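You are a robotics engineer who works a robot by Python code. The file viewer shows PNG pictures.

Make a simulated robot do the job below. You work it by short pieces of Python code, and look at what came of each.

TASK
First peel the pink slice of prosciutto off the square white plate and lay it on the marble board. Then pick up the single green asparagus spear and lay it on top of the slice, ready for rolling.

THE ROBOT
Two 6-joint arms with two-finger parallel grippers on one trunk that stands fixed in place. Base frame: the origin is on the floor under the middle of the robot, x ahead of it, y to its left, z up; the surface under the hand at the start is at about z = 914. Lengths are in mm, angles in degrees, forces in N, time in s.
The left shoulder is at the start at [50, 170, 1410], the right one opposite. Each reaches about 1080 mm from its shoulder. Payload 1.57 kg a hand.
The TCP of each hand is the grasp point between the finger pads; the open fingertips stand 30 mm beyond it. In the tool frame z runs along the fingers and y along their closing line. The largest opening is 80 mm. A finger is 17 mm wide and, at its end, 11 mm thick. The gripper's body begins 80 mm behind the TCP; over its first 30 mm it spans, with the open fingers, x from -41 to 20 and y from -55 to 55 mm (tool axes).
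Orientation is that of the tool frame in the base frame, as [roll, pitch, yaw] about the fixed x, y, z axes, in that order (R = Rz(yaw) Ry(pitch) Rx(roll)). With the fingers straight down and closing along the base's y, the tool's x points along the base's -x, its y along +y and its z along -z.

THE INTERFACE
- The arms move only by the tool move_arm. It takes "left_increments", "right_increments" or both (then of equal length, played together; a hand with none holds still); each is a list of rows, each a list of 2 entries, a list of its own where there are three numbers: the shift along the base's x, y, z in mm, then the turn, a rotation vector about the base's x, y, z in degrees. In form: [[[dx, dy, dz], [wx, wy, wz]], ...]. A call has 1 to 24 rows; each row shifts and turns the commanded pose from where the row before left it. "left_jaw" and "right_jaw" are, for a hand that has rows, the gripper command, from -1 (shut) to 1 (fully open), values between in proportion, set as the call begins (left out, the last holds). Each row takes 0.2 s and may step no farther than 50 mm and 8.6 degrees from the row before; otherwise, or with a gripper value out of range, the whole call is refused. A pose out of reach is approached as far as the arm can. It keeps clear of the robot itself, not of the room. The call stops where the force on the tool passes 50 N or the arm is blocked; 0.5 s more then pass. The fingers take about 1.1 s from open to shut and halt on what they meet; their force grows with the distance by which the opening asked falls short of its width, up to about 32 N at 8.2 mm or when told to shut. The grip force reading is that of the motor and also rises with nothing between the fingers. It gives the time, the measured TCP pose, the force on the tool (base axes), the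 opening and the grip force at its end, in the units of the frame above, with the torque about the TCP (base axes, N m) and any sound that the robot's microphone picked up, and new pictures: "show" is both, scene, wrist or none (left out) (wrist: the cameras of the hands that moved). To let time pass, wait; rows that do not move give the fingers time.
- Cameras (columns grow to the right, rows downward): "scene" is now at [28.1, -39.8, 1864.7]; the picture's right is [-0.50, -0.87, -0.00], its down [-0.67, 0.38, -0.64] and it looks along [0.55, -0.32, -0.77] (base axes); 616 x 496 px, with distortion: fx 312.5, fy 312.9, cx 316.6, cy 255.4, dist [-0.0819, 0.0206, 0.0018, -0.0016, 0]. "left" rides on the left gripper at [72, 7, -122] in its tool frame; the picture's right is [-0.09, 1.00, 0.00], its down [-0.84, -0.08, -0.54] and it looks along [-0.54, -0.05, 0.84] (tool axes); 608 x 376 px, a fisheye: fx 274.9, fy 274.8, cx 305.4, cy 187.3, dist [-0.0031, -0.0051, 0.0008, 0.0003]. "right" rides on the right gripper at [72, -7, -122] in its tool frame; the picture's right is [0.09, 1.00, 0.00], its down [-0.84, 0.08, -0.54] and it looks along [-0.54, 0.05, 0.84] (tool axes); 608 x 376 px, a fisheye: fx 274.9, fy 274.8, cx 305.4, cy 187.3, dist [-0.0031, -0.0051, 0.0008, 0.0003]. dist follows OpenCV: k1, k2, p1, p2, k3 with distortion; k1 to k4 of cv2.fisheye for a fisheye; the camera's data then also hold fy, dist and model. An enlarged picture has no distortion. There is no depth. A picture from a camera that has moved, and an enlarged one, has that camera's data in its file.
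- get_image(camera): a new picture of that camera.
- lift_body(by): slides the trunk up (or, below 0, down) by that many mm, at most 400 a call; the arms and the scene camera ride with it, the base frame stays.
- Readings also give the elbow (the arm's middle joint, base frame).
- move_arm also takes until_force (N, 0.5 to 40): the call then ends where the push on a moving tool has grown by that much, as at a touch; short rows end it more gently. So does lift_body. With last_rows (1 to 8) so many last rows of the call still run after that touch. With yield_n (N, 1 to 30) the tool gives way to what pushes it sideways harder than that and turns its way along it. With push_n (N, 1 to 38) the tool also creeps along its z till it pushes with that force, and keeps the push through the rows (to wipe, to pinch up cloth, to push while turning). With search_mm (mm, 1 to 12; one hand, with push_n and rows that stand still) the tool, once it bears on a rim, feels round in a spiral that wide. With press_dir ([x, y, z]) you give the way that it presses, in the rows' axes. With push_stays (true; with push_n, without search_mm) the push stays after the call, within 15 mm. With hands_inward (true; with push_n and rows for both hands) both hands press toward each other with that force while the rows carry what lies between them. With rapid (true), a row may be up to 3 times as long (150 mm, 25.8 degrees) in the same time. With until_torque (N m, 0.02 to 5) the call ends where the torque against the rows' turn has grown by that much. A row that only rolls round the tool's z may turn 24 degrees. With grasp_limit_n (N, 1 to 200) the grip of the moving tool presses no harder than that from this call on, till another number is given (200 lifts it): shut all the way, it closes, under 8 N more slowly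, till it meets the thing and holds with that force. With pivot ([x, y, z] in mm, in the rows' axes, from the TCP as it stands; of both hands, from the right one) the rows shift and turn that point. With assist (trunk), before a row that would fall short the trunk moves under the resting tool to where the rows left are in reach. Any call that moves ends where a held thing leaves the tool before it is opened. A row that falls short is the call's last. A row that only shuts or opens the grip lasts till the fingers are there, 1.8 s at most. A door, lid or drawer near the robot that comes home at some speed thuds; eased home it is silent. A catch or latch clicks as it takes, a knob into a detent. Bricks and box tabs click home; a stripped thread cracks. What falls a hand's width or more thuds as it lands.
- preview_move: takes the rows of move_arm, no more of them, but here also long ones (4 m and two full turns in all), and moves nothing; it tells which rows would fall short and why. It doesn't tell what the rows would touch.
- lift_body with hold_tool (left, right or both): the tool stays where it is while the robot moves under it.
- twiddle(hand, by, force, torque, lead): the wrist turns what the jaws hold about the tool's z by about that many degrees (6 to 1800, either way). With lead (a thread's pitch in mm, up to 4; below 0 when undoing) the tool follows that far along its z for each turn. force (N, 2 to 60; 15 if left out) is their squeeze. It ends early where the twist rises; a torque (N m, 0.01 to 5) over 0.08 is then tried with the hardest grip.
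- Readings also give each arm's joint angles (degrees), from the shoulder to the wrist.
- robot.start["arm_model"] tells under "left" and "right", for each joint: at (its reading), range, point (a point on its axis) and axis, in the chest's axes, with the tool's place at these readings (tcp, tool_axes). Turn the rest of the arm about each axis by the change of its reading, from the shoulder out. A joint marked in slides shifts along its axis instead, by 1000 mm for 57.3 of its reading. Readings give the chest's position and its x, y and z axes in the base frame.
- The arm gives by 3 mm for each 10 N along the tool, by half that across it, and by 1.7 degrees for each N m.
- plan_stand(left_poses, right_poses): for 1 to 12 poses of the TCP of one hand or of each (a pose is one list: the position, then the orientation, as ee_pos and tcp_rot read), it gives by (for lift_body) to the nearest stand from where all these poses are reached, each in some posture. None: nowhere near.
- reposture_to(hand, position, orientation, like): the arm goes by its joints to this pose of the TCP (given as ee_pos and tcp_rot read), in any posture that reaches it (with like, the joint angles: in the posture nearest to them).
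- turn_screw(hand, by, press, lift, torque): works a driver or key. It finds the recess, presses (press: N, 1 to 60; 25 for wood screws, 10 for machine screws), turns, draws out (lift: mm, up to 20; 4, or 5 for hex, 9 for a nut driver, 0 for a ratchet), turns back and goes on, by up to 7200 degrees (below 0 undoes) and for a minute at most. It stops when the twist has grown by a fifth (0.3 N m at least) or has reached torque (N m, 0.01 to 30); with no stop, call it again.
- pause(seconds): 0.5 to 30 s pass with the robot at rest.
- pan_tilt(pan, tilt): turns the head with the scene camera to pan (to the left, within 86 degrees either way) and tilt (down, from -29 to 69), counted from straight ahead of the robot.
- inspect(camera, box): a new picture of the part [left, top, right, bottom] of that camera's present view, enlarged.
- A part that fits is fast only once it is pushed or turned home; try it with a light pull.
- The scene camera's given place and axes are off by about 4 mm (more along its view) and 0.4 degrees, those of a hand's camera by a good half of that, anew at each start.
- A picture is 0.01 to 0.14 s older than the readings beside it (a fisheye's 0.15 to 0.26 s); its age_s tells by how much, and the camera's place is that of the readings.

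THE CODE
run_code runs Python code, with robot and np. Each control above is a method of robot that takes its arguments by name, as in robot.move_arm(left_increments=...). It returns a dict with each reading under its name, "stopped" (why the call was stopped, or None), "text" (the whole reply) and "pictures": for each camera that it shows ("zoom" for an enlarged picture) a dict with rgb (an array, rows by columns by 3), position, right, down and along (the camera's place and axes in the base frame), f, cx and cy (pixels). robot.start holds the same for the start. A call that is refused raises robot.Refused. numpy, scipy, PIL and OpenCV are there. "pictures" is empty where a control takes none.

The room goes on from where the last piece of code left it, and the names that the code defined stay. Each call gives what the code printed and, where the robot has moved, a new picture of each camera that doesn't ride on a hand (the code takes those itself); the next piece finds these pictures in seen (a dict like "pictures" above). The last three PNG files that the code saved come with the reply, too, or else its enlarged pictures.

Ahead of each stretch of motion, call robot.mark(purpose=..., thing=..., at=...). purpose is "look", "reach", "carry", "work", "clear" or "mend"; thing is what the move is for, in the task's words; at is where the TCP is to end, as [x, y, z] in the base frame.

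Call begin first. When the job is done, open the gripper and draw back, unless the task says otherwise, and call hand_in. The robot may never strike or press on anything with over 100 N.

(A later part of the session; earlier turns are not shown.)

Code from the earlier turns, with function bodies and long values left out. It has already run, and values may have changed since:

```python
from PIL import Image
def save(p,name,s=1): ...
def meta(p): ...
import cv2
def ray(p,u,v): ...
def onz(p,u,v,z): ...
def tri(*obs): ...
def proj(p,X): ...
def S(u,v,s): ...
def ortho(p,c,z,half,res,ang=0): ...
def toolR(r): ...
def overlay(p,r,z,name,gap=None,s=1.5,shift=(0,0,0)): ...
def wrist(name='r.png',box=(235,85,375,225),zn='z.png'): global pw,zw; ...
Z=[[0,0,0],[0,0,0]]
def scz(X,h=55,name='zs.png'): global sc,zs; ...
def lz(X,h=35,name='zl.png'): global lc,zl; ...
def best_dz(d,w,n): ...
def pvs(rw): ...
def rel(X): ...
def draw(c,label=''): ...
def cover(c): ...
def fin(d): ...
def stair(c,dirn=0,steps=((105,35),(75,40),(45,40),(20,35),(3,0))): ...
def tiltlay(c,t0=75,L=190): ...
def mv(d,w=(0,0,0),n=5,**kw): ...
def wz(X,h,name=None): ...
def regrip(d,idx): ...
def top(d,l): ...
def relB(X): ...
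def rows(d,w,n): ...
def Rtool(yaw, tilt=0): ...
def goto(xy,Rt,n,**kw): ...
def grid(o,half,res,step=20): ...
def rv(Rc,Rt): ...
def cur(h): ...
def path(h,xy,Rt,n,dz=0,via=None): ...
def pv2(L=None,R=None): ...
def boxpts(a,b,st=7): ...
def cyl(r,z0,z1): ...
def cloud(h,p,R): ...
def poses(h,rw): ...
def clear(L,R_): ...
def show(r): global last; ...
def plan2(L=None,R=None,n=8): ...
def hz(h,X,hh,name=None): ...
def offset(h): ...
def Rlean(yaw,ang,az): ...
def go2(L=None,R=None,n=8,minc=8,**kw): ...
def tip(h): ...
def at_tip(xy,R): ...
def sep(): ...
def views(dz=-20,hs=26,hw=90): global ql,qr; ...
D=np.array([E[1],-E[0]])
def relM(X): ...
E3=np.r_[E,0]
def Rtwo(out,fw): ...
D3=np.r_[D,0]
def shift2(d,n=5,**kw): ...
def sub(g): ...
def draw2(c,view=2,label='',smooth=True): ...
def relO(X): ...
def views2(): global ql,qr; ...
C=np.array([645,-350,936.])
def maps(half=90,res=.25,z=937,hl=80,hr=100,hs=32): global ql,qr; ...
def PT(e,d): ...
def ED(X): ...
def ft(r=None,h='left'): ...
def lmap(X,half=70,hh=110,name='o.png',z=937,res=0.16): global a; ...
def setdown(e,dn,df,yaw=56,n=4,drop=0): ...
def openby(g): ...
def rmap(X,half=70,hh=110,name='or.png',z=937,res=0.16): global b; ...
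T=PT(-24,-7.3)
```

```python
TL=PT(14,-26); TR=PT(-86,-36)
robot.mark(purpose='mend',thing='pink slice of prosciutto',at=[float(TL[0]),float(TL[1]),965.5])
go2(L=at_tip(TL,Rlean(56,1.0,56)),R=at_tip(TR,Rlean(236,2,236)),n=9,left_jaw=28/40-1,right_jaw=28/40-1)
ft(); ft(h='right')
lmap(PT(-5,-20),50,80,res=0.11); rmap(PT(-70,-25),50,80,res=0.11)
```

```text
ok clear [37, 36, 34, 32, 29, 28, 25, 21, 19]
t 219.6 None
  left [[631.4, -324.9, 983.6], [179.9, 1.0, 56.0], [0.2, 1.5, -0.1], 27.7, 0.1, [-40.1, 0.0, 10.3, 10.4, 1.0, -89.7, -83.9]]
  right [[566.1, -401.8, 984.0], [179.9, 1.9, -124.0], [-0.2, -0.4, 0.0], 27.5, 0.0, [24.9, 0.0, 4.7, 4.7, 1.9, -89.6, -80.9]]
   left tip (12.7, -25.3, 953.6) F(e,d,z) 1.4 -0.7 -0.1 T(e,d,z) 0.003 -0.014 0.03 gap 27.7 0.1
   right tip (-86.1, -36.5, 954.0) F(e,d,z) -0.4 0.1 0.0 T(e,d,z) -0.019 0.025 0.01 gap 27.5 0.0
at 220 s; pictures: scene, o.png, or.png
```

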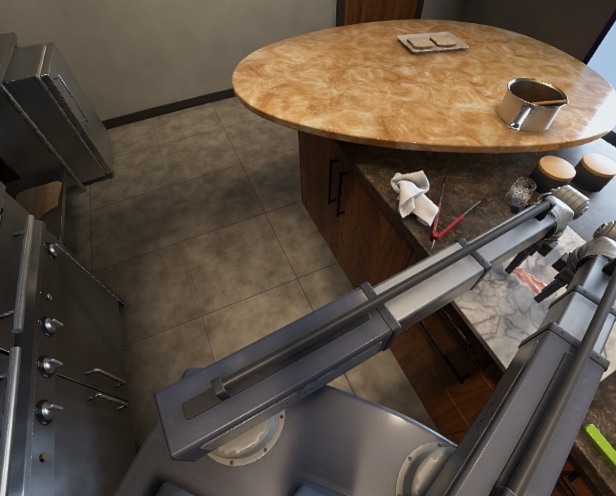

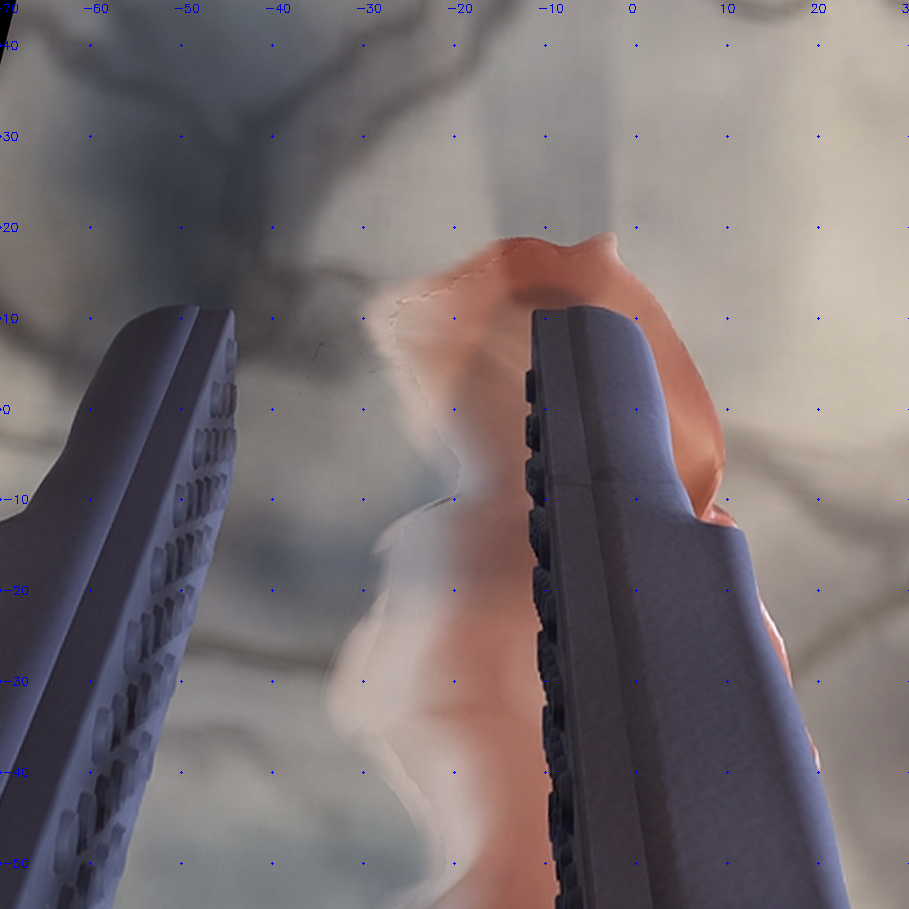

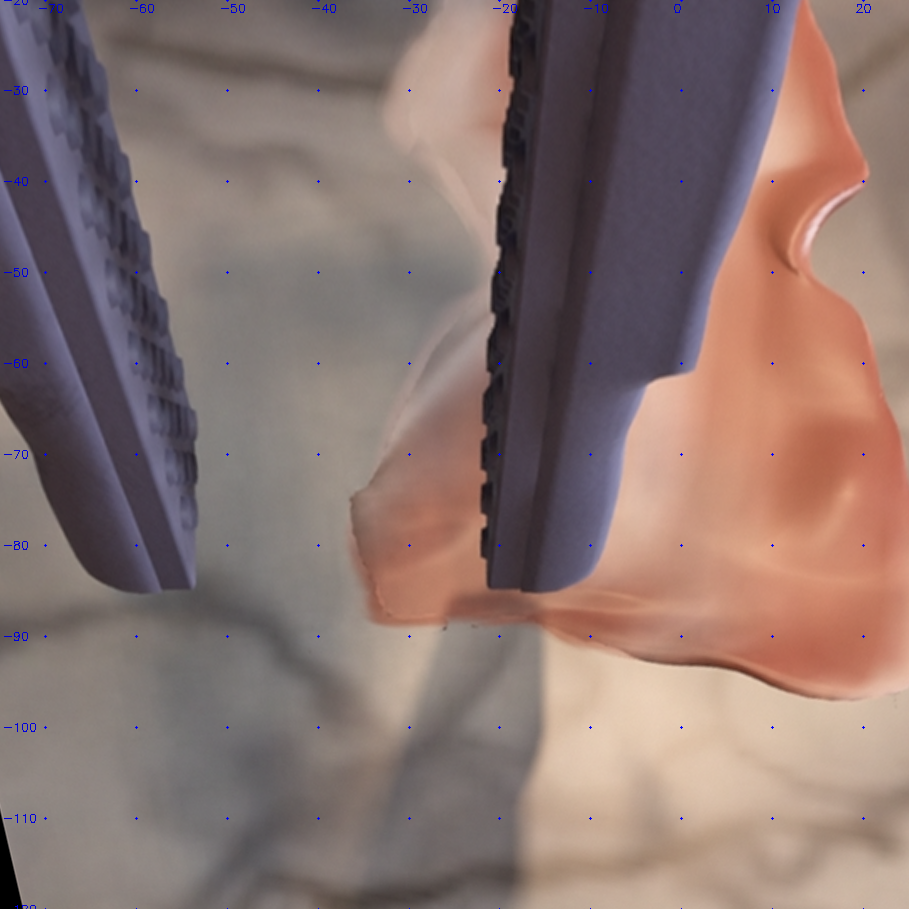

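```python
go2(L=at_tip(PT(12.5,-28.5),Rlean(56,1.0,56)),R=at_tip(PT(-84,-36.5),Rlean(236,2,236)),n=2)
show(robot.lift_body(by=-21,until_force=7)); ft(); ft(h='right')
show(robot.move_arm(left_increments=[Z],right_increments=[Z],left_jaw=-1,right_jaw=-1)); ft(); ft(h='right')
a1=hz('left',tip('left')-8*E3,50,'a1.png'); b2=hz('right',tip('right')+8*E3,50,'b2.png')
```

```text
ok clear [17, 16]
t 220.4 None
  left [[628.9, -323.3, 983.9], [179.9, 1.0, 56.0], [-0.2, 0.9, -0.2], 27.7, 0.2, [-40.1, 0.0, 10.2, 10.3, 1.0, -89.7, -83.9]]
  right [[566.3, -400.7, 984.1], [-180.0, 2.2, -124.0], [-0.4, -0.3, -0.4], 27.5, 0.0, [24.8, 0.0, 4.7, 4.7, 2.0, -89.6, -80.7]]
t 222.4 the force on the tool changed by as much as was asked; the commanded pose is now the measured one
  left [[628.2, -321.3, 966.7], [179.6, 0.9, 56.0], [0.1, 0.0, 4.4], 27.9, 0.1, [-40.1, 0.0, 10.2, 10.3, 1.0, -89.5, -84.0]]
  right [[568.0, -399.8, 965.4], [-179.8, 2.1, -123.9], [-0.1, 0.2, 2.5], 27.6, 0.2, [24.7, 0.0, 4.7, 4.7, 2.0, -89.5, -80.7]]
   left tip (13.9, -29.8, 936.7) F(e,d,z) 0.1 0.1 4.4 T(e,d,z) -0.058 0.003 -0.02 gap 27.9 0.1
   right tip (-83.2, -35.9, 935.4) F(e,d,z) 0.1 -0.2 2.5 T(e,d,z) -0.061 -0.019 -0.03 gap 27.6 0.2
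t 225.1 None
  left [[628.7, -321.5, 966.7], [179.4, 0.9, 56.0], [0.3, 0.0, 6.6], 1.9, 13.2, [-40.1, 0.0, 10.1, 10.3, 0.9, -89.3, -83.9]]
  right [[567.9, -400.1, 965.5], [-179.8, 2.1, -123.9], [-0.7, 0.4, 2.4], 1.9, 13.5, [24.8, 0.0, 4.7, 4.7, 2.0, -89.4, -80.8]]
   left tip (14.0, -29.1, 936.7) F(e,d,z) 0.2 0.2 6.6 T(e,d,z) -0.061 0.017 -0.01 gap 1.9 13.2
   right tip (-83.5, -35.8, 935.5) F(e,d,z) -0.1 -0.8 2.4 T(e,d,z) 0.022 -0.003 0.01 gap 1.9 13.5
at 225 s; pictures: scene, a1.png, b2.png
```

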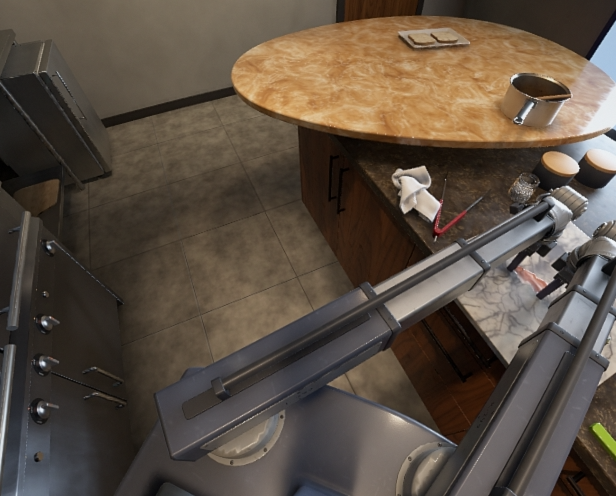

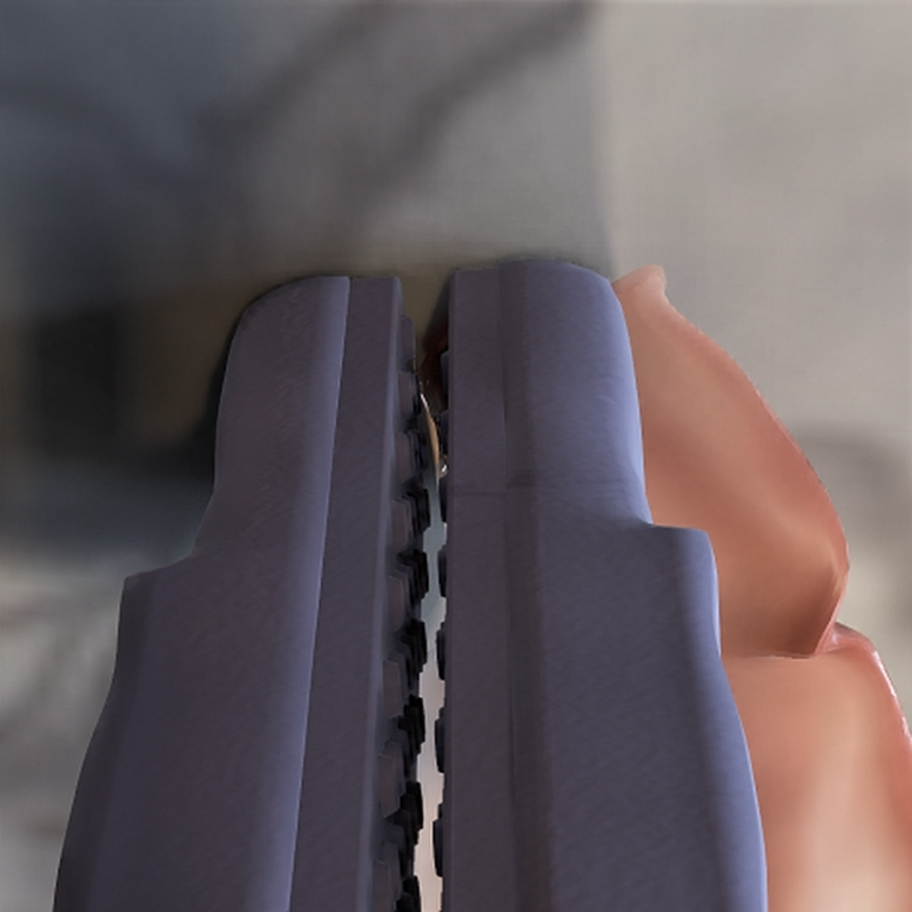

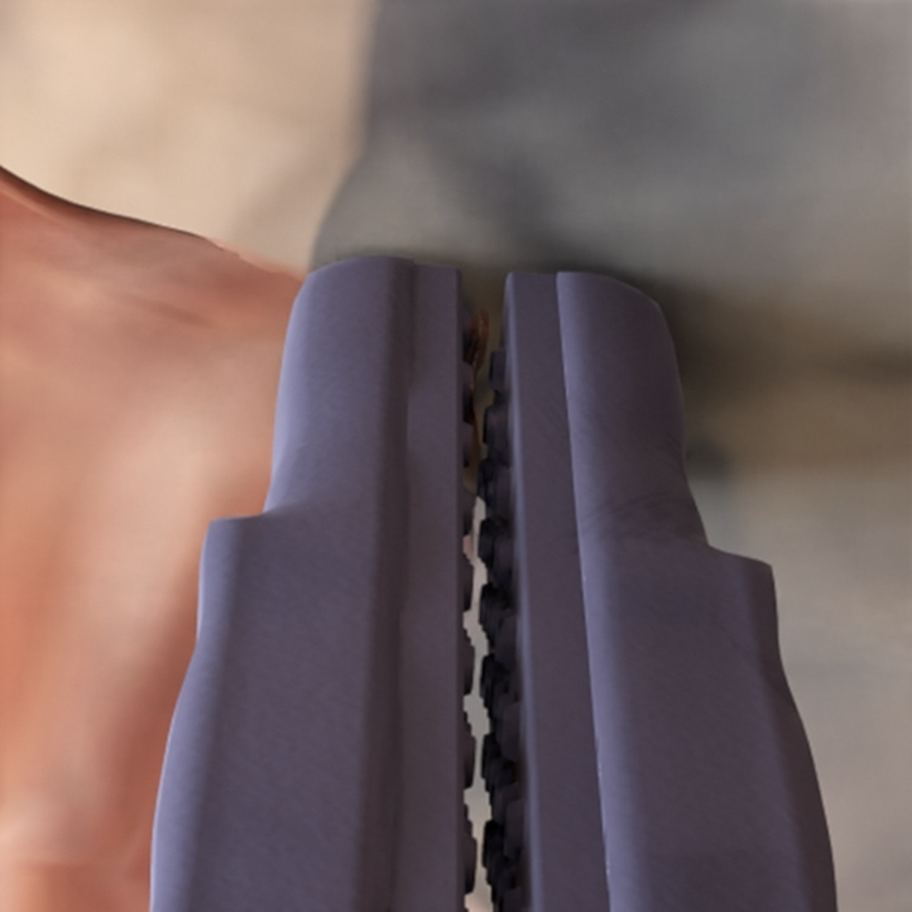

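```python
def seq(h,lst):
    p,R=cur(h); rw=[]; xy=p[:2]
    for t,R2 in lst:
        xy2=at_tip(t,R2)[0]
        dz=220*(R2.as_matrix()[2,2]-R.as_matrix()[2,2])
        rw.append([[*(xy2-xy).tolist(),float(dz)],(R2*R.inv()).as_rotvec(degrees=True).tolist()]); xy,R=xy2,R2
    rw[0][0][2]+=float(offset(h)[0]); return rw
T=PT(25,30)
robot.mark(purpose='mend',thing='pink slice of prosciutto',at=[float(T[0]-22*D[0]),float(T[1]-22*D[1]),1045])
show(robot.lift_body(by=7))
n=16; s=np.cumsum([q[0][0] for q in rows([1,0,0],[0,0,0],n)])
eL,dL,_=ED(tip('left')); eR,dR,_=ED(tip('right'))
Lr=seq('left',[(PT(eL+(25-eL)*min(1,1.6*k),dL+(30-dL)*k**1.5),Rlean(56,48*k,146)) for k in s])
Rr=seq('right',[(PT(eR+(-93-eR)*min(1,1.6*k),dR+(30-dR)*k**1.5),Rlean(236,48*k,146)) for k in s])
print(pv2(Lr,Rr)[:400],clear(Lr,Rr))
```

```text
t 225.8 None
  left [[628.0, -322.4, 972.8], [179.6, 0.9, 56.0], [0.2, 0.3, 0.5], 1.8, 13.2, [-40.1, 0.0, 10.1, 10.3, 1.0, -89.4, -83.9]]
  right [[566.7, -399.8, 972.8], [-179.8, 2.0, -124.0], [-0.3, -0.3, 0.4], 1.9, 13.6, [24.8, 0.0, 4.7, 4.7, 1.9, -89.4, -80.8]]
ok [3, 4, 7, 9, 12, 14, 16, 19, 21, 23, 23, 23, 22, 22, 22, 22]
at 227 s; pictures: scene
```

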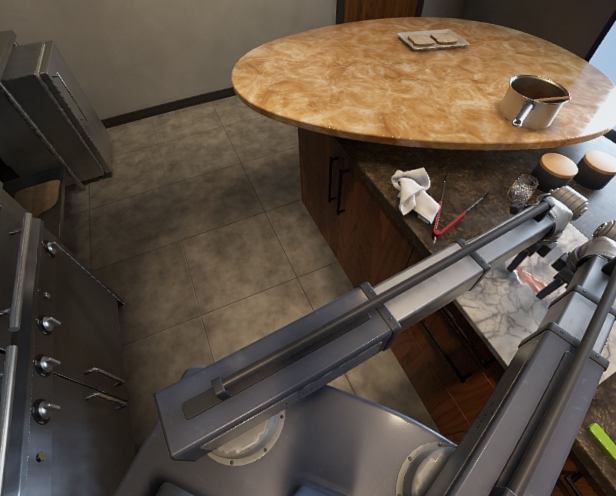

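```python
def RE(ang): return Rlean(0,ang,146)*Rtool(0).inv()
BL=Rlean(56,1,56); BR=Rlean(236,2,236)
Lr=seq('left',[(PT(eL+(25-eL)*min(1,1.6*k),dL+(30-dL)*k**1.5),RE(48*k)*BL) for k in s])
Rr=seq('right',[(PT(eR+(-93-eR)*min(1,1.6*k),dR+(30-dR)*k**1.5),RE(48*k)*BR) for k in s])
c_=clear(Lr,Rr); pv=pv2(Lr,Rr); print(pv[:400],c_)
if pv=='ok' and min(c_)>10:
    show(robot.move_arm(left_increments=Lr,right_increments=Rr)); ft(); ft(h='right')
    X=PT(-34,30)+np.array([0,0,60])
    a1=hz('left',X,110,'a1.png'); b2=hz('right',X,110,'b2.png'); scz(X,35)
```

```text
ok [16, 18, 20, 23, 25, 28, 30, 33, 35, 36, 36, 36, 36, 36, 36, 36]
t 232.6 None
  left [[666.7, -333.2, 1042.9], [132.2, 0.7, 55.2], [-0.5, -0.9, -0.3], 1.8, 12.5, [-40.1, 0.0, 6.6, 6.7, -5.2, -42.2, -82.1]]
  right [[598.1, -434.2, 1045.7], [-131.8, 1.4, -122.4], [0.8, 0.0, 0.1], 1.3, 12.4, [23.5, 0.0, 1.3, 1.3, -8.3, -42.3, -76.8]]
   left tip (25.5, 30.8, 1022.7) F(e,d,z) -1.0 0.1 -0.3 T(e,d,z) 0.028 -0.031 -0.05 gap 1.8 12.5
   right tip (-94.9, 30.5, 1025.7) F(e,d,z) 0.4 0.7 0.1 T(e,d,z) 0.014 0.039 -0.02 gap 1.3 12.4
at 234 s; pictures: scene, a1.png, b2.png, zs.png
```

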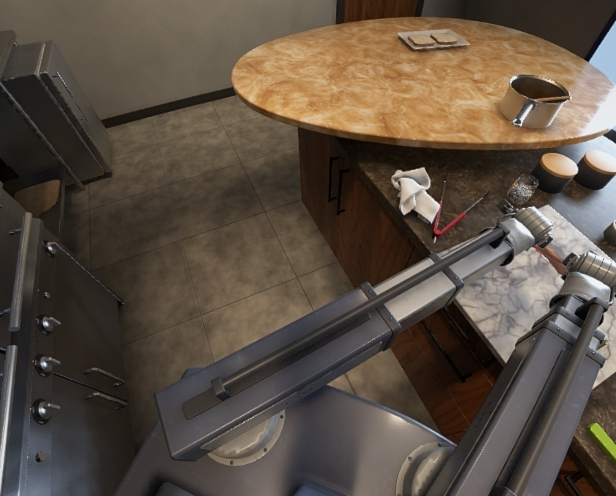

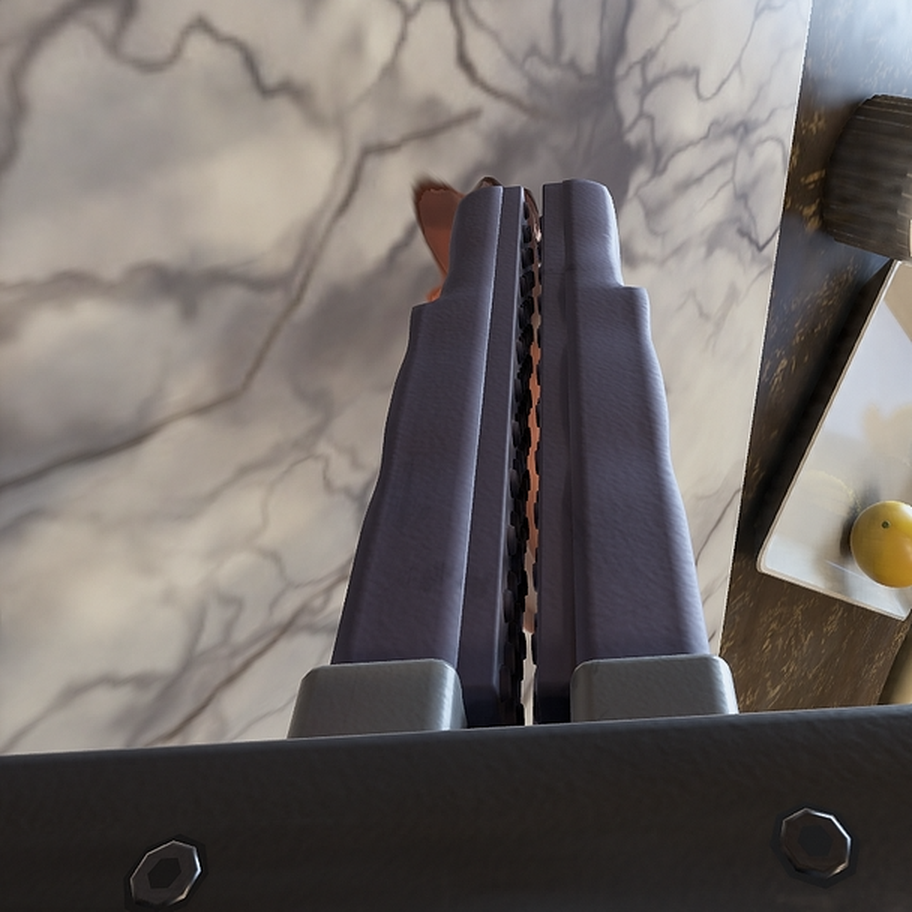

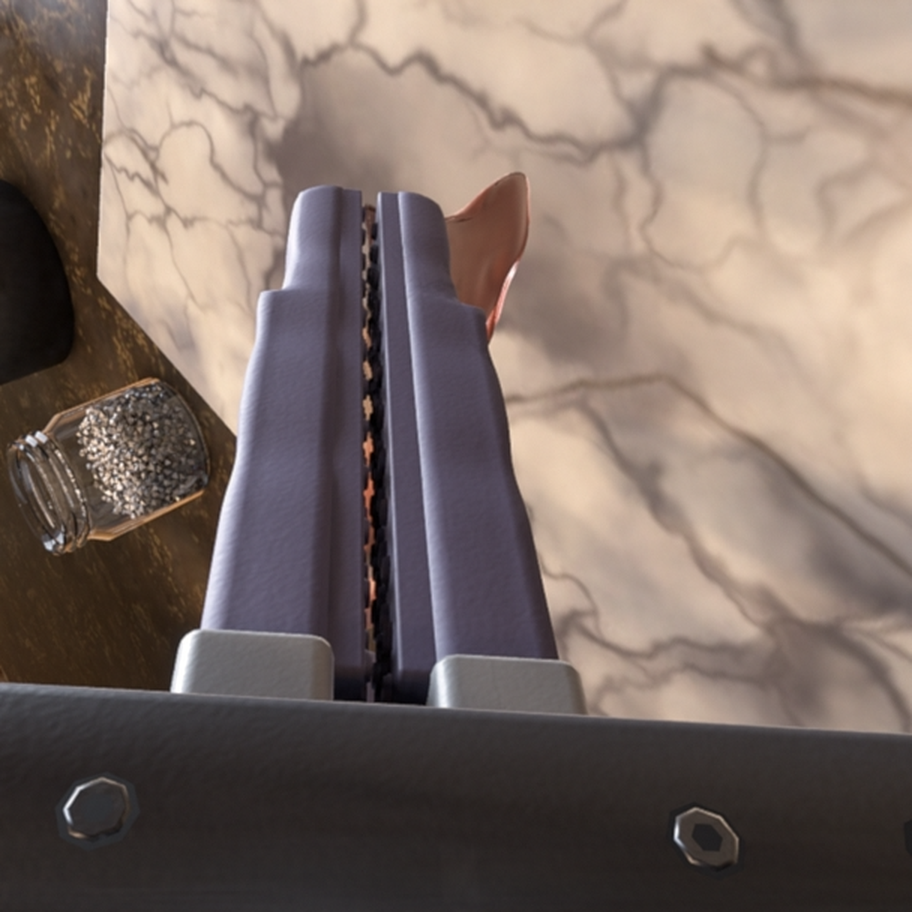

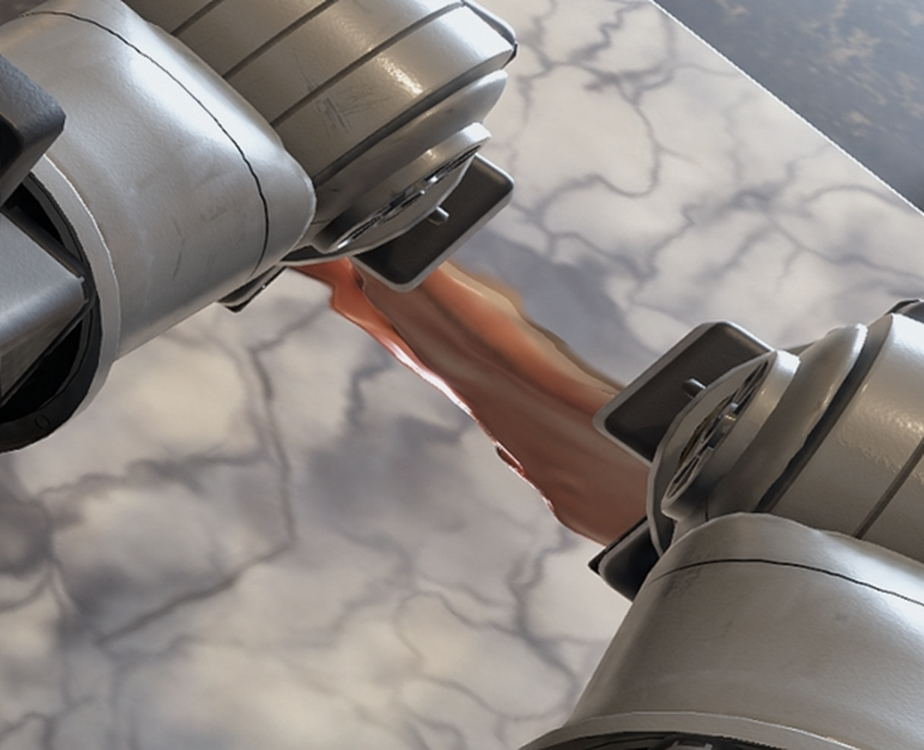

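```python
def vmap(d=31,zc=990,name=None):
    scz(PT(-34,d)+np.array([0,0,zc-936]),28,'zs.png')
    res=0.25; es=np.arange(50,-120,-res); zz=np.arange(zc+50,zc-55,-res)
    EE,ZZ=np.meshgrid(es,zz)
    P=np.array([C[0],C[1],0])+EE[...,None]*E3+d*D3+ZZ[...,None]*np.array([0,0,1])
    uv=proj(zs,P.reshape(-1,3)).reshape(*EE.shape,2).astype(np.float32)
    o=cv2.remap(zs['rgb'],uv[...,0],uv[...,1],cv2.INTER_CUBIC).copy()
    for e in range(-120,51,10):
        for z in range(900,1100,10): cv2.circle(o,(int((50-e)/res),int((zc+50-z)/res)),1,(0,0,255),-1)
        cv2.putText(o,str(e),(int((50-e)/res)-8,12),0,.35,(0,0,220))
    for z in range(900,1100,10): cv2.putText(o,str(z),(2,int((zc+50-z)/res)+4),0,.35,(0,0,220))
    return o
v0=vmap()
show(robot.pause(seconds=6))
v1=vmap()
Image.fromarray(np.vstack([v0,v1])).save('v.png')
b2=hz('right',X,110,'b2.png')
```

```text
t 242.9 None
  left [[666.6, -333.3, 1042.7], [132.2, 0.6, 55.2], [-0.4, -0.9, 0.0], 1.8, 12.6, [-40.1, 0.0, 6.6, 6.7, -5.2, -42.3, -82.1]]
  right [[598.0, -434.2, 1045.4], [-131.9, 1.4, -122.4], [0.1, -0.3, 0.1], 1.3, 12.5, [23.5, 0.0, 1.3, 1.3, -8.3, -42.4, -76.9]]
at 244 s; pictures: scene, zs.png, v.png, b2.png
```

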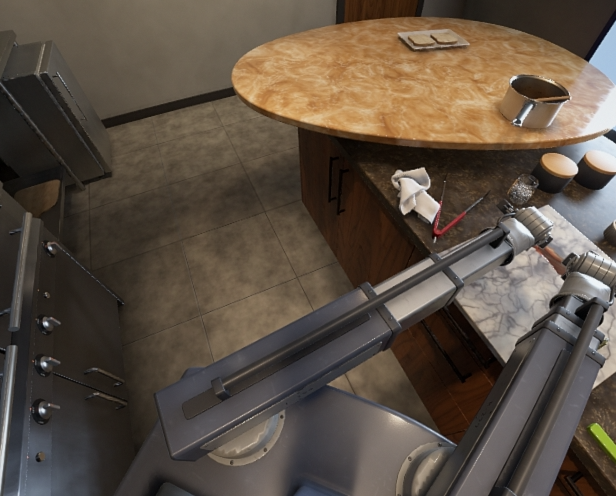

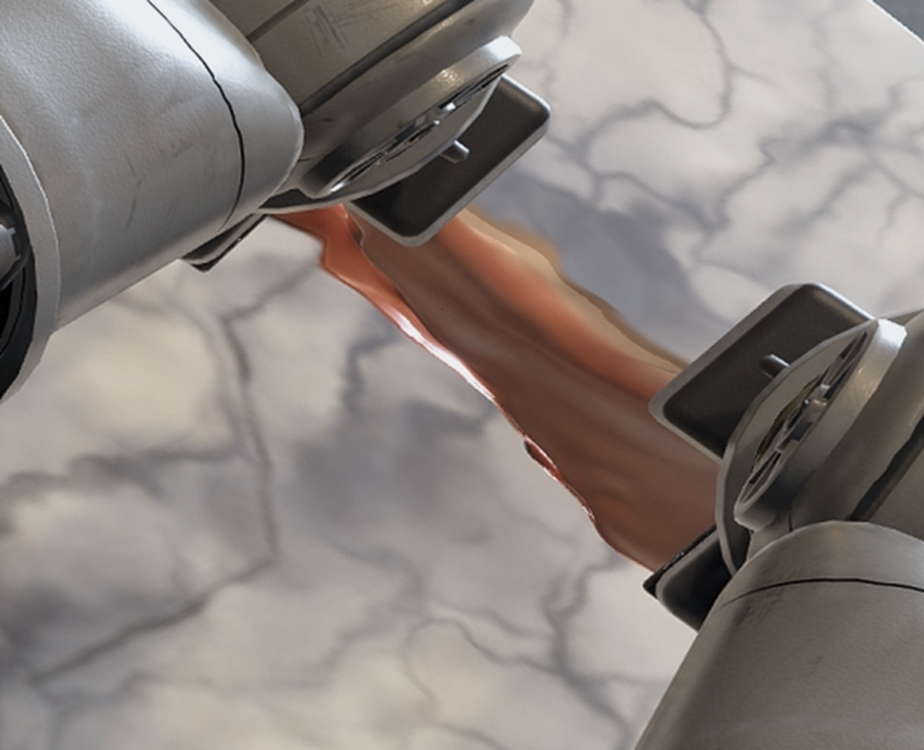

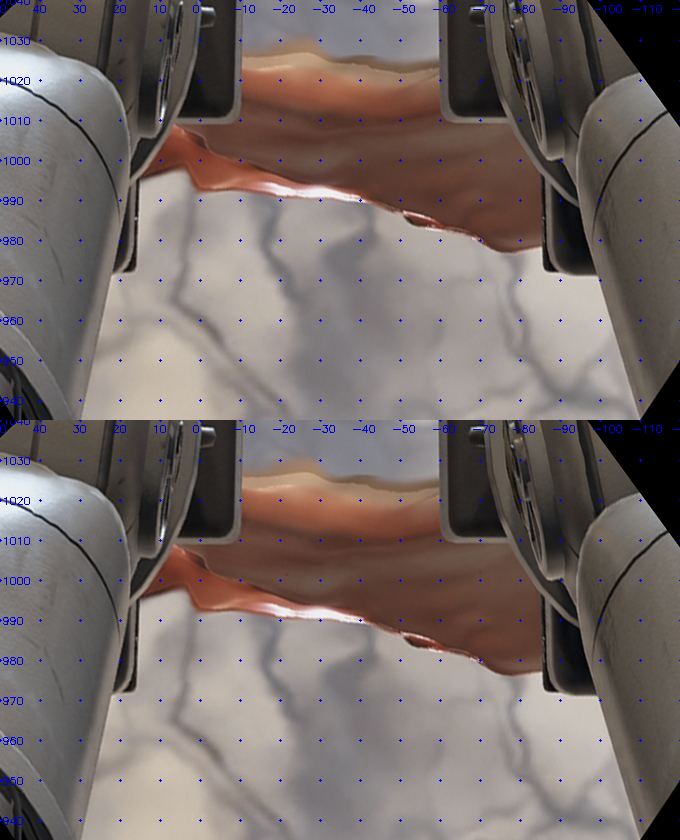

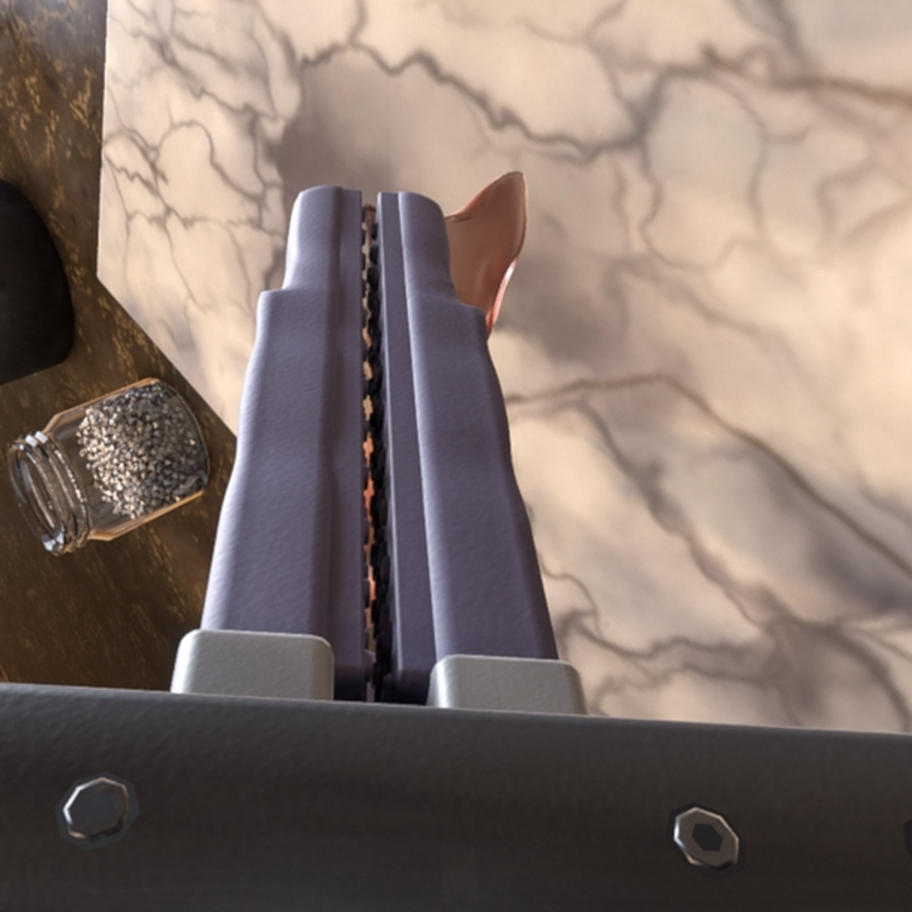

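```python
def ease(n): return np.cumsum([q[0][0] for q in rows([1,0,0],[0,0,0],n)])
prof=[(30.5-36*k,48-6*k) for k in ease(5)]
h0=250*(1-np.cos(np.radians(42)))
prof+=[(-5.5+76*k,np.degrees(np.arccos(1-h0*(1-min(k,1))/250))) for k in ease(14)]
Lr=seq('left',[(PT(26,d),RE(t)*BL) for d,t in prof]); Rr=seq('right',[(PT(-94.5,d),RE(t)*BR) for d,t in prof])
for q in Lr[5:]: q[0][2]-=0.03
c_=clear(Lr,Rr); pv=pv2(Lr,Rr); print(pv[:400],c_)
T=PT(26,70.5)
robot.mark(purpose='mend',thing='pink slice of prosciutto',at=[float(T[0]),float(T[1]),971])
if pv=='ok' and min(c_)>10:
    show(robot.move_arm(left_increments=Lr,right_increments=Rr)); ft(); ft(h='right')
    lmap(PT(-34,45),80,130,res=0.17); rmap(PT(-34,45),80,130,res=0.17); scz(PT(-34,45),30)
```

```text
ok [38, 38, 38, 38, 38, 38, 38, 38, 38, 39, 39, 39, 39, 39, 40, 40, 40, 40, 41]
t 251.9 None
  left [[719.8, -367.2, 972.3], [-179.8, 1.1, 55.9], [0.3, 0.2, 0.4], 1.8, 12.8, [-38.4, 0.0, 13.0, 13.2, 1.1, -90.0, -85.6]]
  right [[652.0, -467.1, 971.7], [179.5, 2.1, -124.2], [0.6, 0.7, 0.1], 1.3, 12.4, [26.9, 0.0, 7.7, 7.7, 2.1, -90.1, -82.7]]
   left tip (27.0, 71.5, 942.3) F(e,d,z) 0.3 0.1 0.4 T(e,d,z) -0.014 -0.003 0.02 gap 1.8 12.8
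   right tip (-92.1, 71.0, 941.7) F(e,d,z) 0.9 0.1 0.1 T(e,d,z) 0.017 -0.011 0.05 gap 1.3 12.4
at 252 s; pictures: scene, o.png, or.png, zs.png
```

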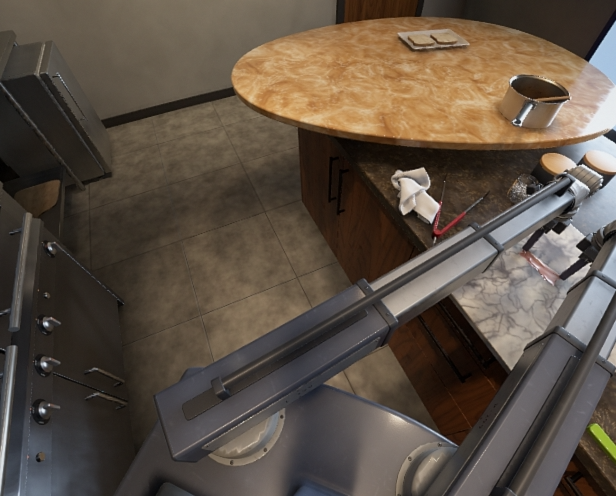

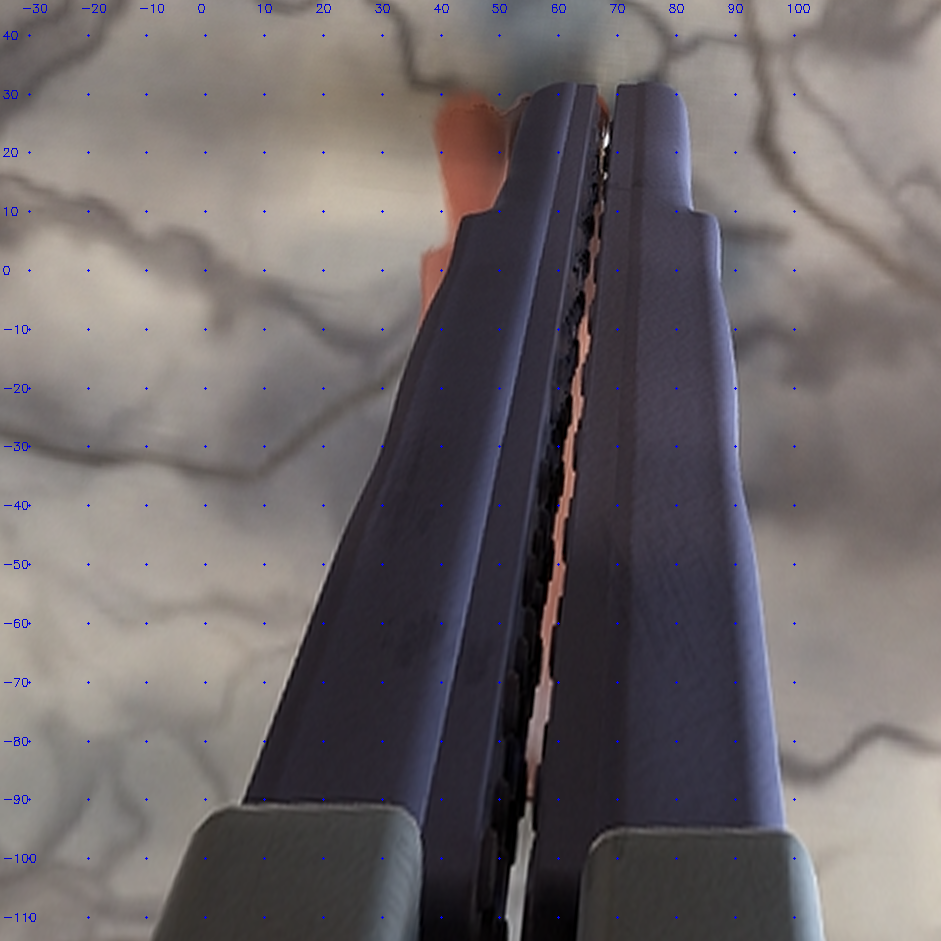

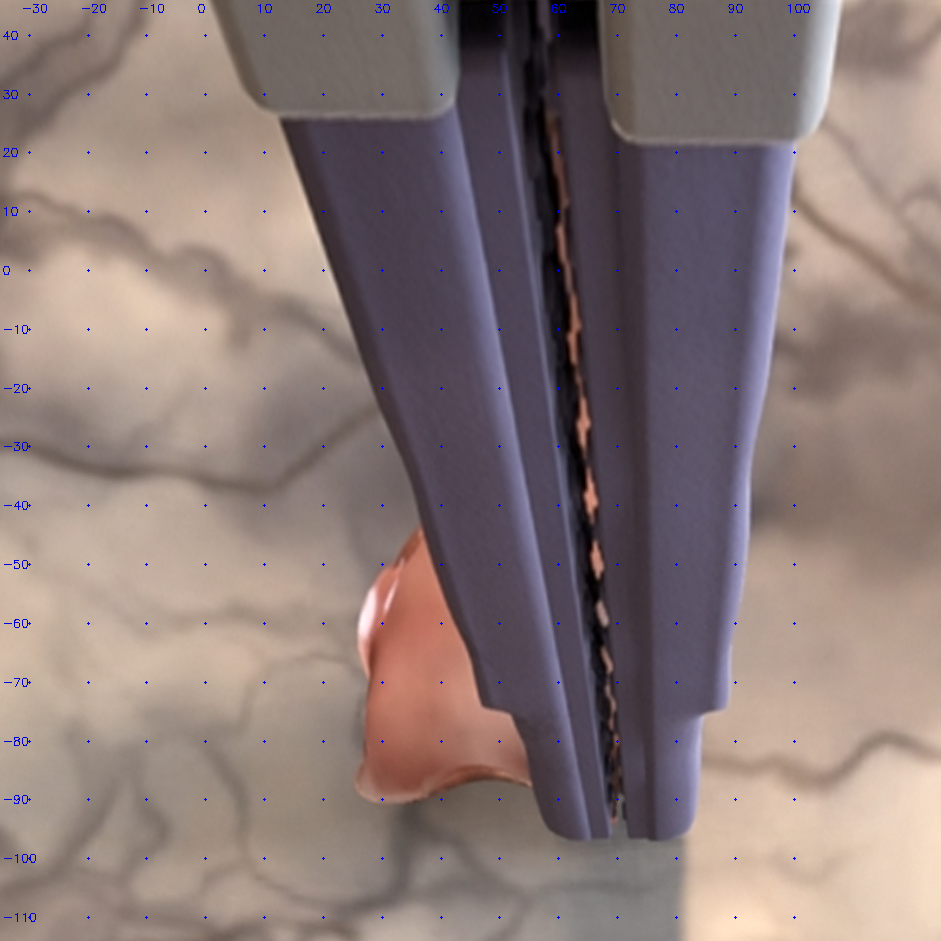

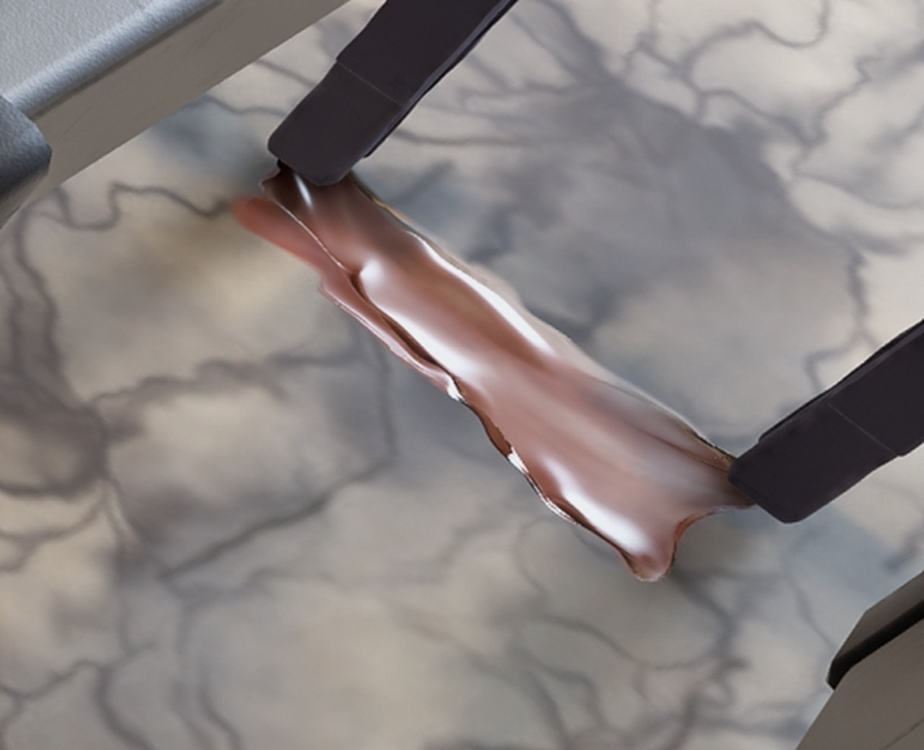

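```python
show(robot.move_arm(left_increments=[Z],right_increments=[Z],left_jaw=18/40-1,right_jaw=18/40-1))
show(robot.lift_body(by=16))
def smap(X,half=80,res=0.17,name='os.png',z=937):
    scz(X,30,'zs.png')
    o=ortho(zs,X,z,half,res,56).copy(); n=o.shape[0]; e0,d0,_=ED(X)
    for e in range(-240,140,10):
        for d in range(-100,160,10):
            cv2.circle(o,(int(n/2+(d-d0)/res),int(n/2-(e-e0)/res)),1,(0,0,255),-1)
        cv2.putText(o,str(e),(2,int(n/2-(e-e0)/res)+4),0,.4,(0,0,220))
    for d in range(-100,160,10): cv2.putText(o,str(d),(int(n/2+(d-d0)/res)-8,12),0,.4,(0,0,220))
    Image.fromarray(o).save(name)
smap(PT(-34,45)); a1=hz('left',PT(15,60),50,'a1.png'); b2=hz('right',PT(-80,55),60,'b2.png')
```

```text
t 253.1 None
  left [[719.9, -367.1, 972.8], [-179.8, 1.0, 56.0], [0.0, 0.8, -0.1], 17.8, 0.0, [-38.4, 0.0, 13.0, 13.2, 1.1, -90.1, -85.6]]
  right [[652.1, -467.4, 972.2], [179.6, 2.2, -124.2], [0.2, -0.4, -0.6], 18.3, 0.0, [26.9, 0.0, 7.8, 7.8, 2.2, -90.1, -82.7]]
t 254.0 None
  left [[719.7, -366.6, 987.6], [-179.8, 1.0, 56.0], [-0.2, 0.3, 1.5], 17.8, 0.0, [-38.4, 0.0, 13.0, 13.2, 1.1, -90.1, -85.6]]
  right [[651.0, -467.8, 987.8], [179.5, 2.1, -124.3], [-0.5, -0.7, 0.3], 18.3, 0.0, [27.0, 0.0, 7.8, 7.8, 2.1, -90.1, -82.8]]
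at 254 s; pictures: scene, os.png, a1.png, b2.png
```

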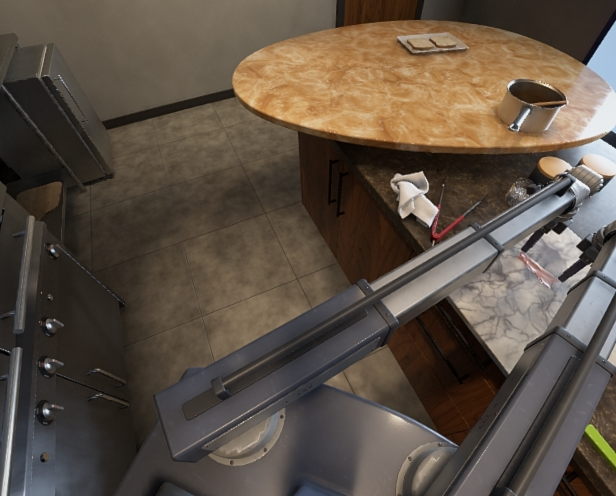

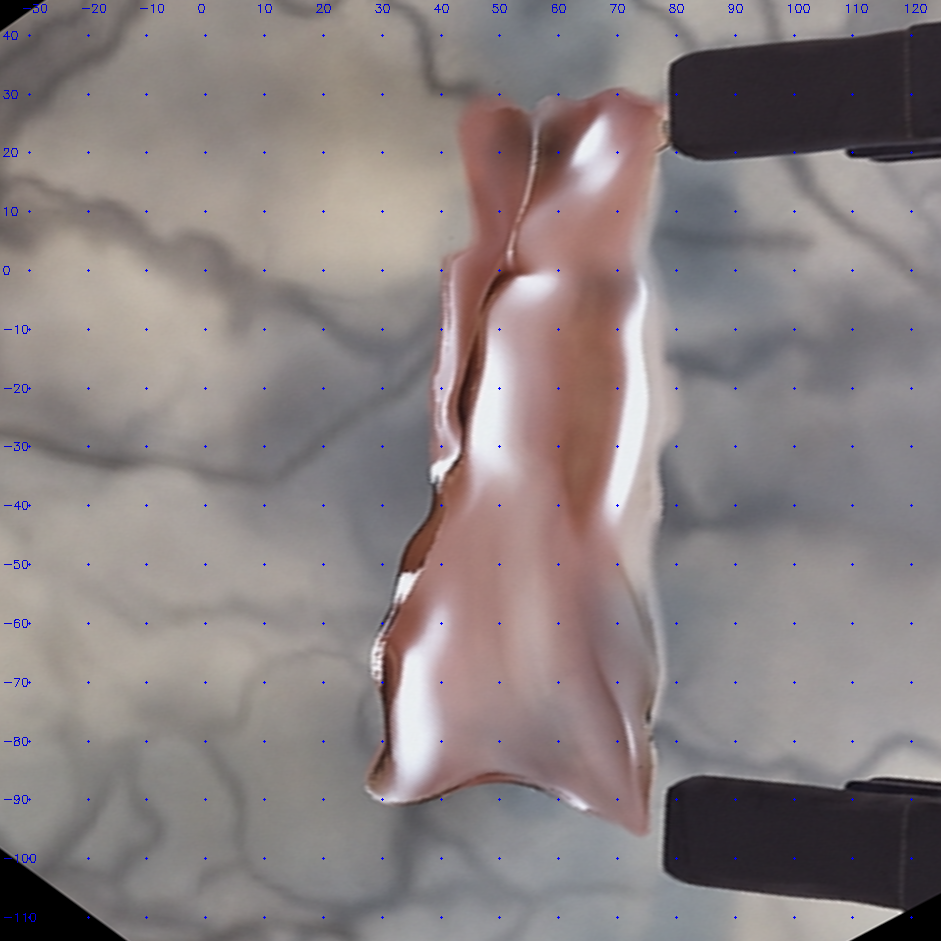

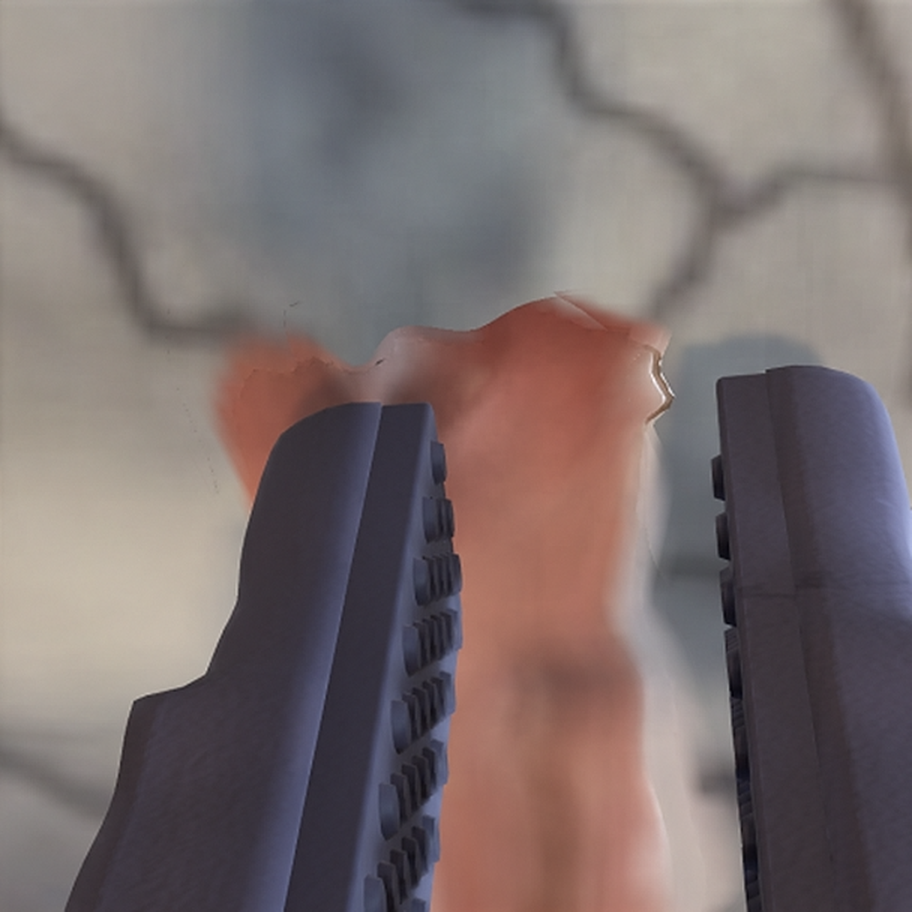

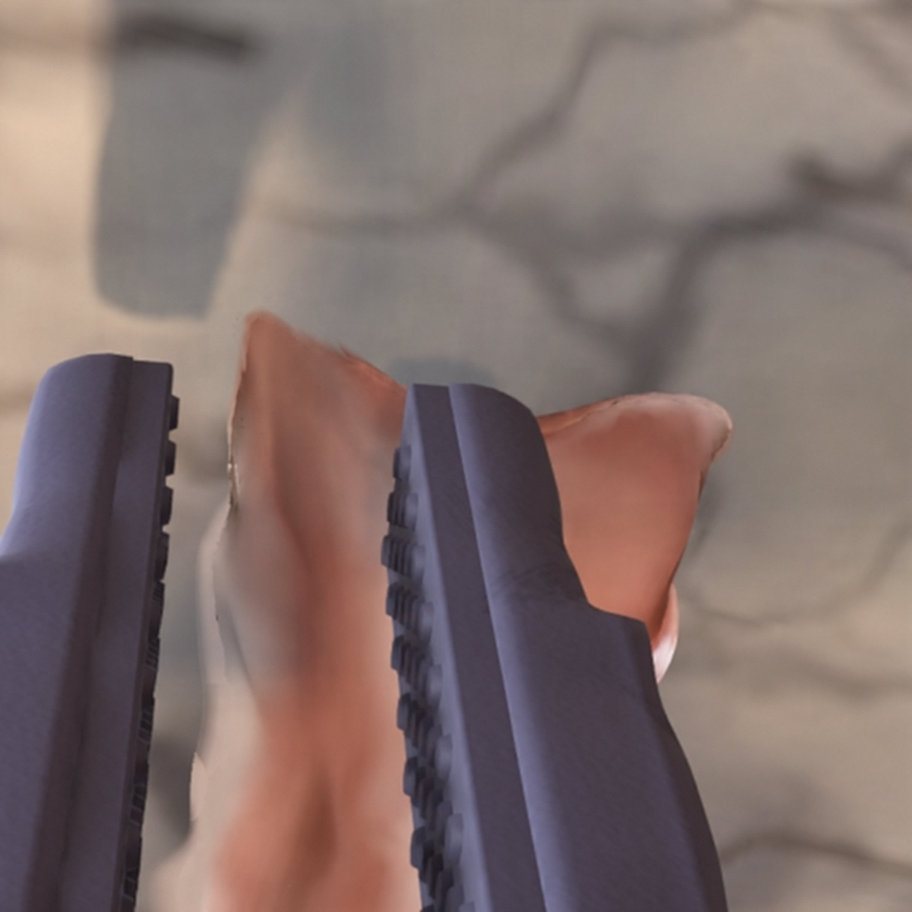

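```python
TL=PT(20,58.5); TR=PT(-81,49)
robot.mark(purpose='mend',thing='pink slice of prosciutto',at=[float(TL[0]),float(TL[1]),965.3])
go2(L=at_tip(TL,Rlean(56,0.7,56)),R=at_tip(TR,Rlean(236,1.3,236)),n=7,left_jaw=22.5/40-1,right_jaw=35/40-1)
ft(); ft(h='right')
lmap(PT(0,55),50,80,res=0.11); rmap(PT(-60,50),50,80,res=0.11)
```

```text
ok clear [40, 37, 32, 27, 21, 18, 17]
t 255.9 None
  left [[706.0, -365.7, 987.2], [179.7, 0.9, 56.0], [0.2, 0.2, 0.1], 22.9, 0.2, [-39.0, 0.0, 12.7, 12.8, 0.9, -89.5, -85.1]]
  right [[640.6, -445.6, 987.9], [-179.7, 1.6, -123.7], [-0.3, 0.0, -0.3], 35.4, 0.1, [25.4, 0.0, 7.1, 7.1, 1.5, -89.5, -81.7]]
   left tip (20.6, 59.5, 957.2) F(e,d,z) 0.3 0.1 0.1 T(e,d,z) -0.017 0.011 0.01 gap 22.9 0.2
   right tip (-80.9, 50.0, 957.9) F(e,d,z) -0.2 -0.2 -0.3 T(e,d,z) -0.034 -0.05 -0.03 gap 35.4 0.1
at 256 s; pictures: scene, o.png, or.png
```

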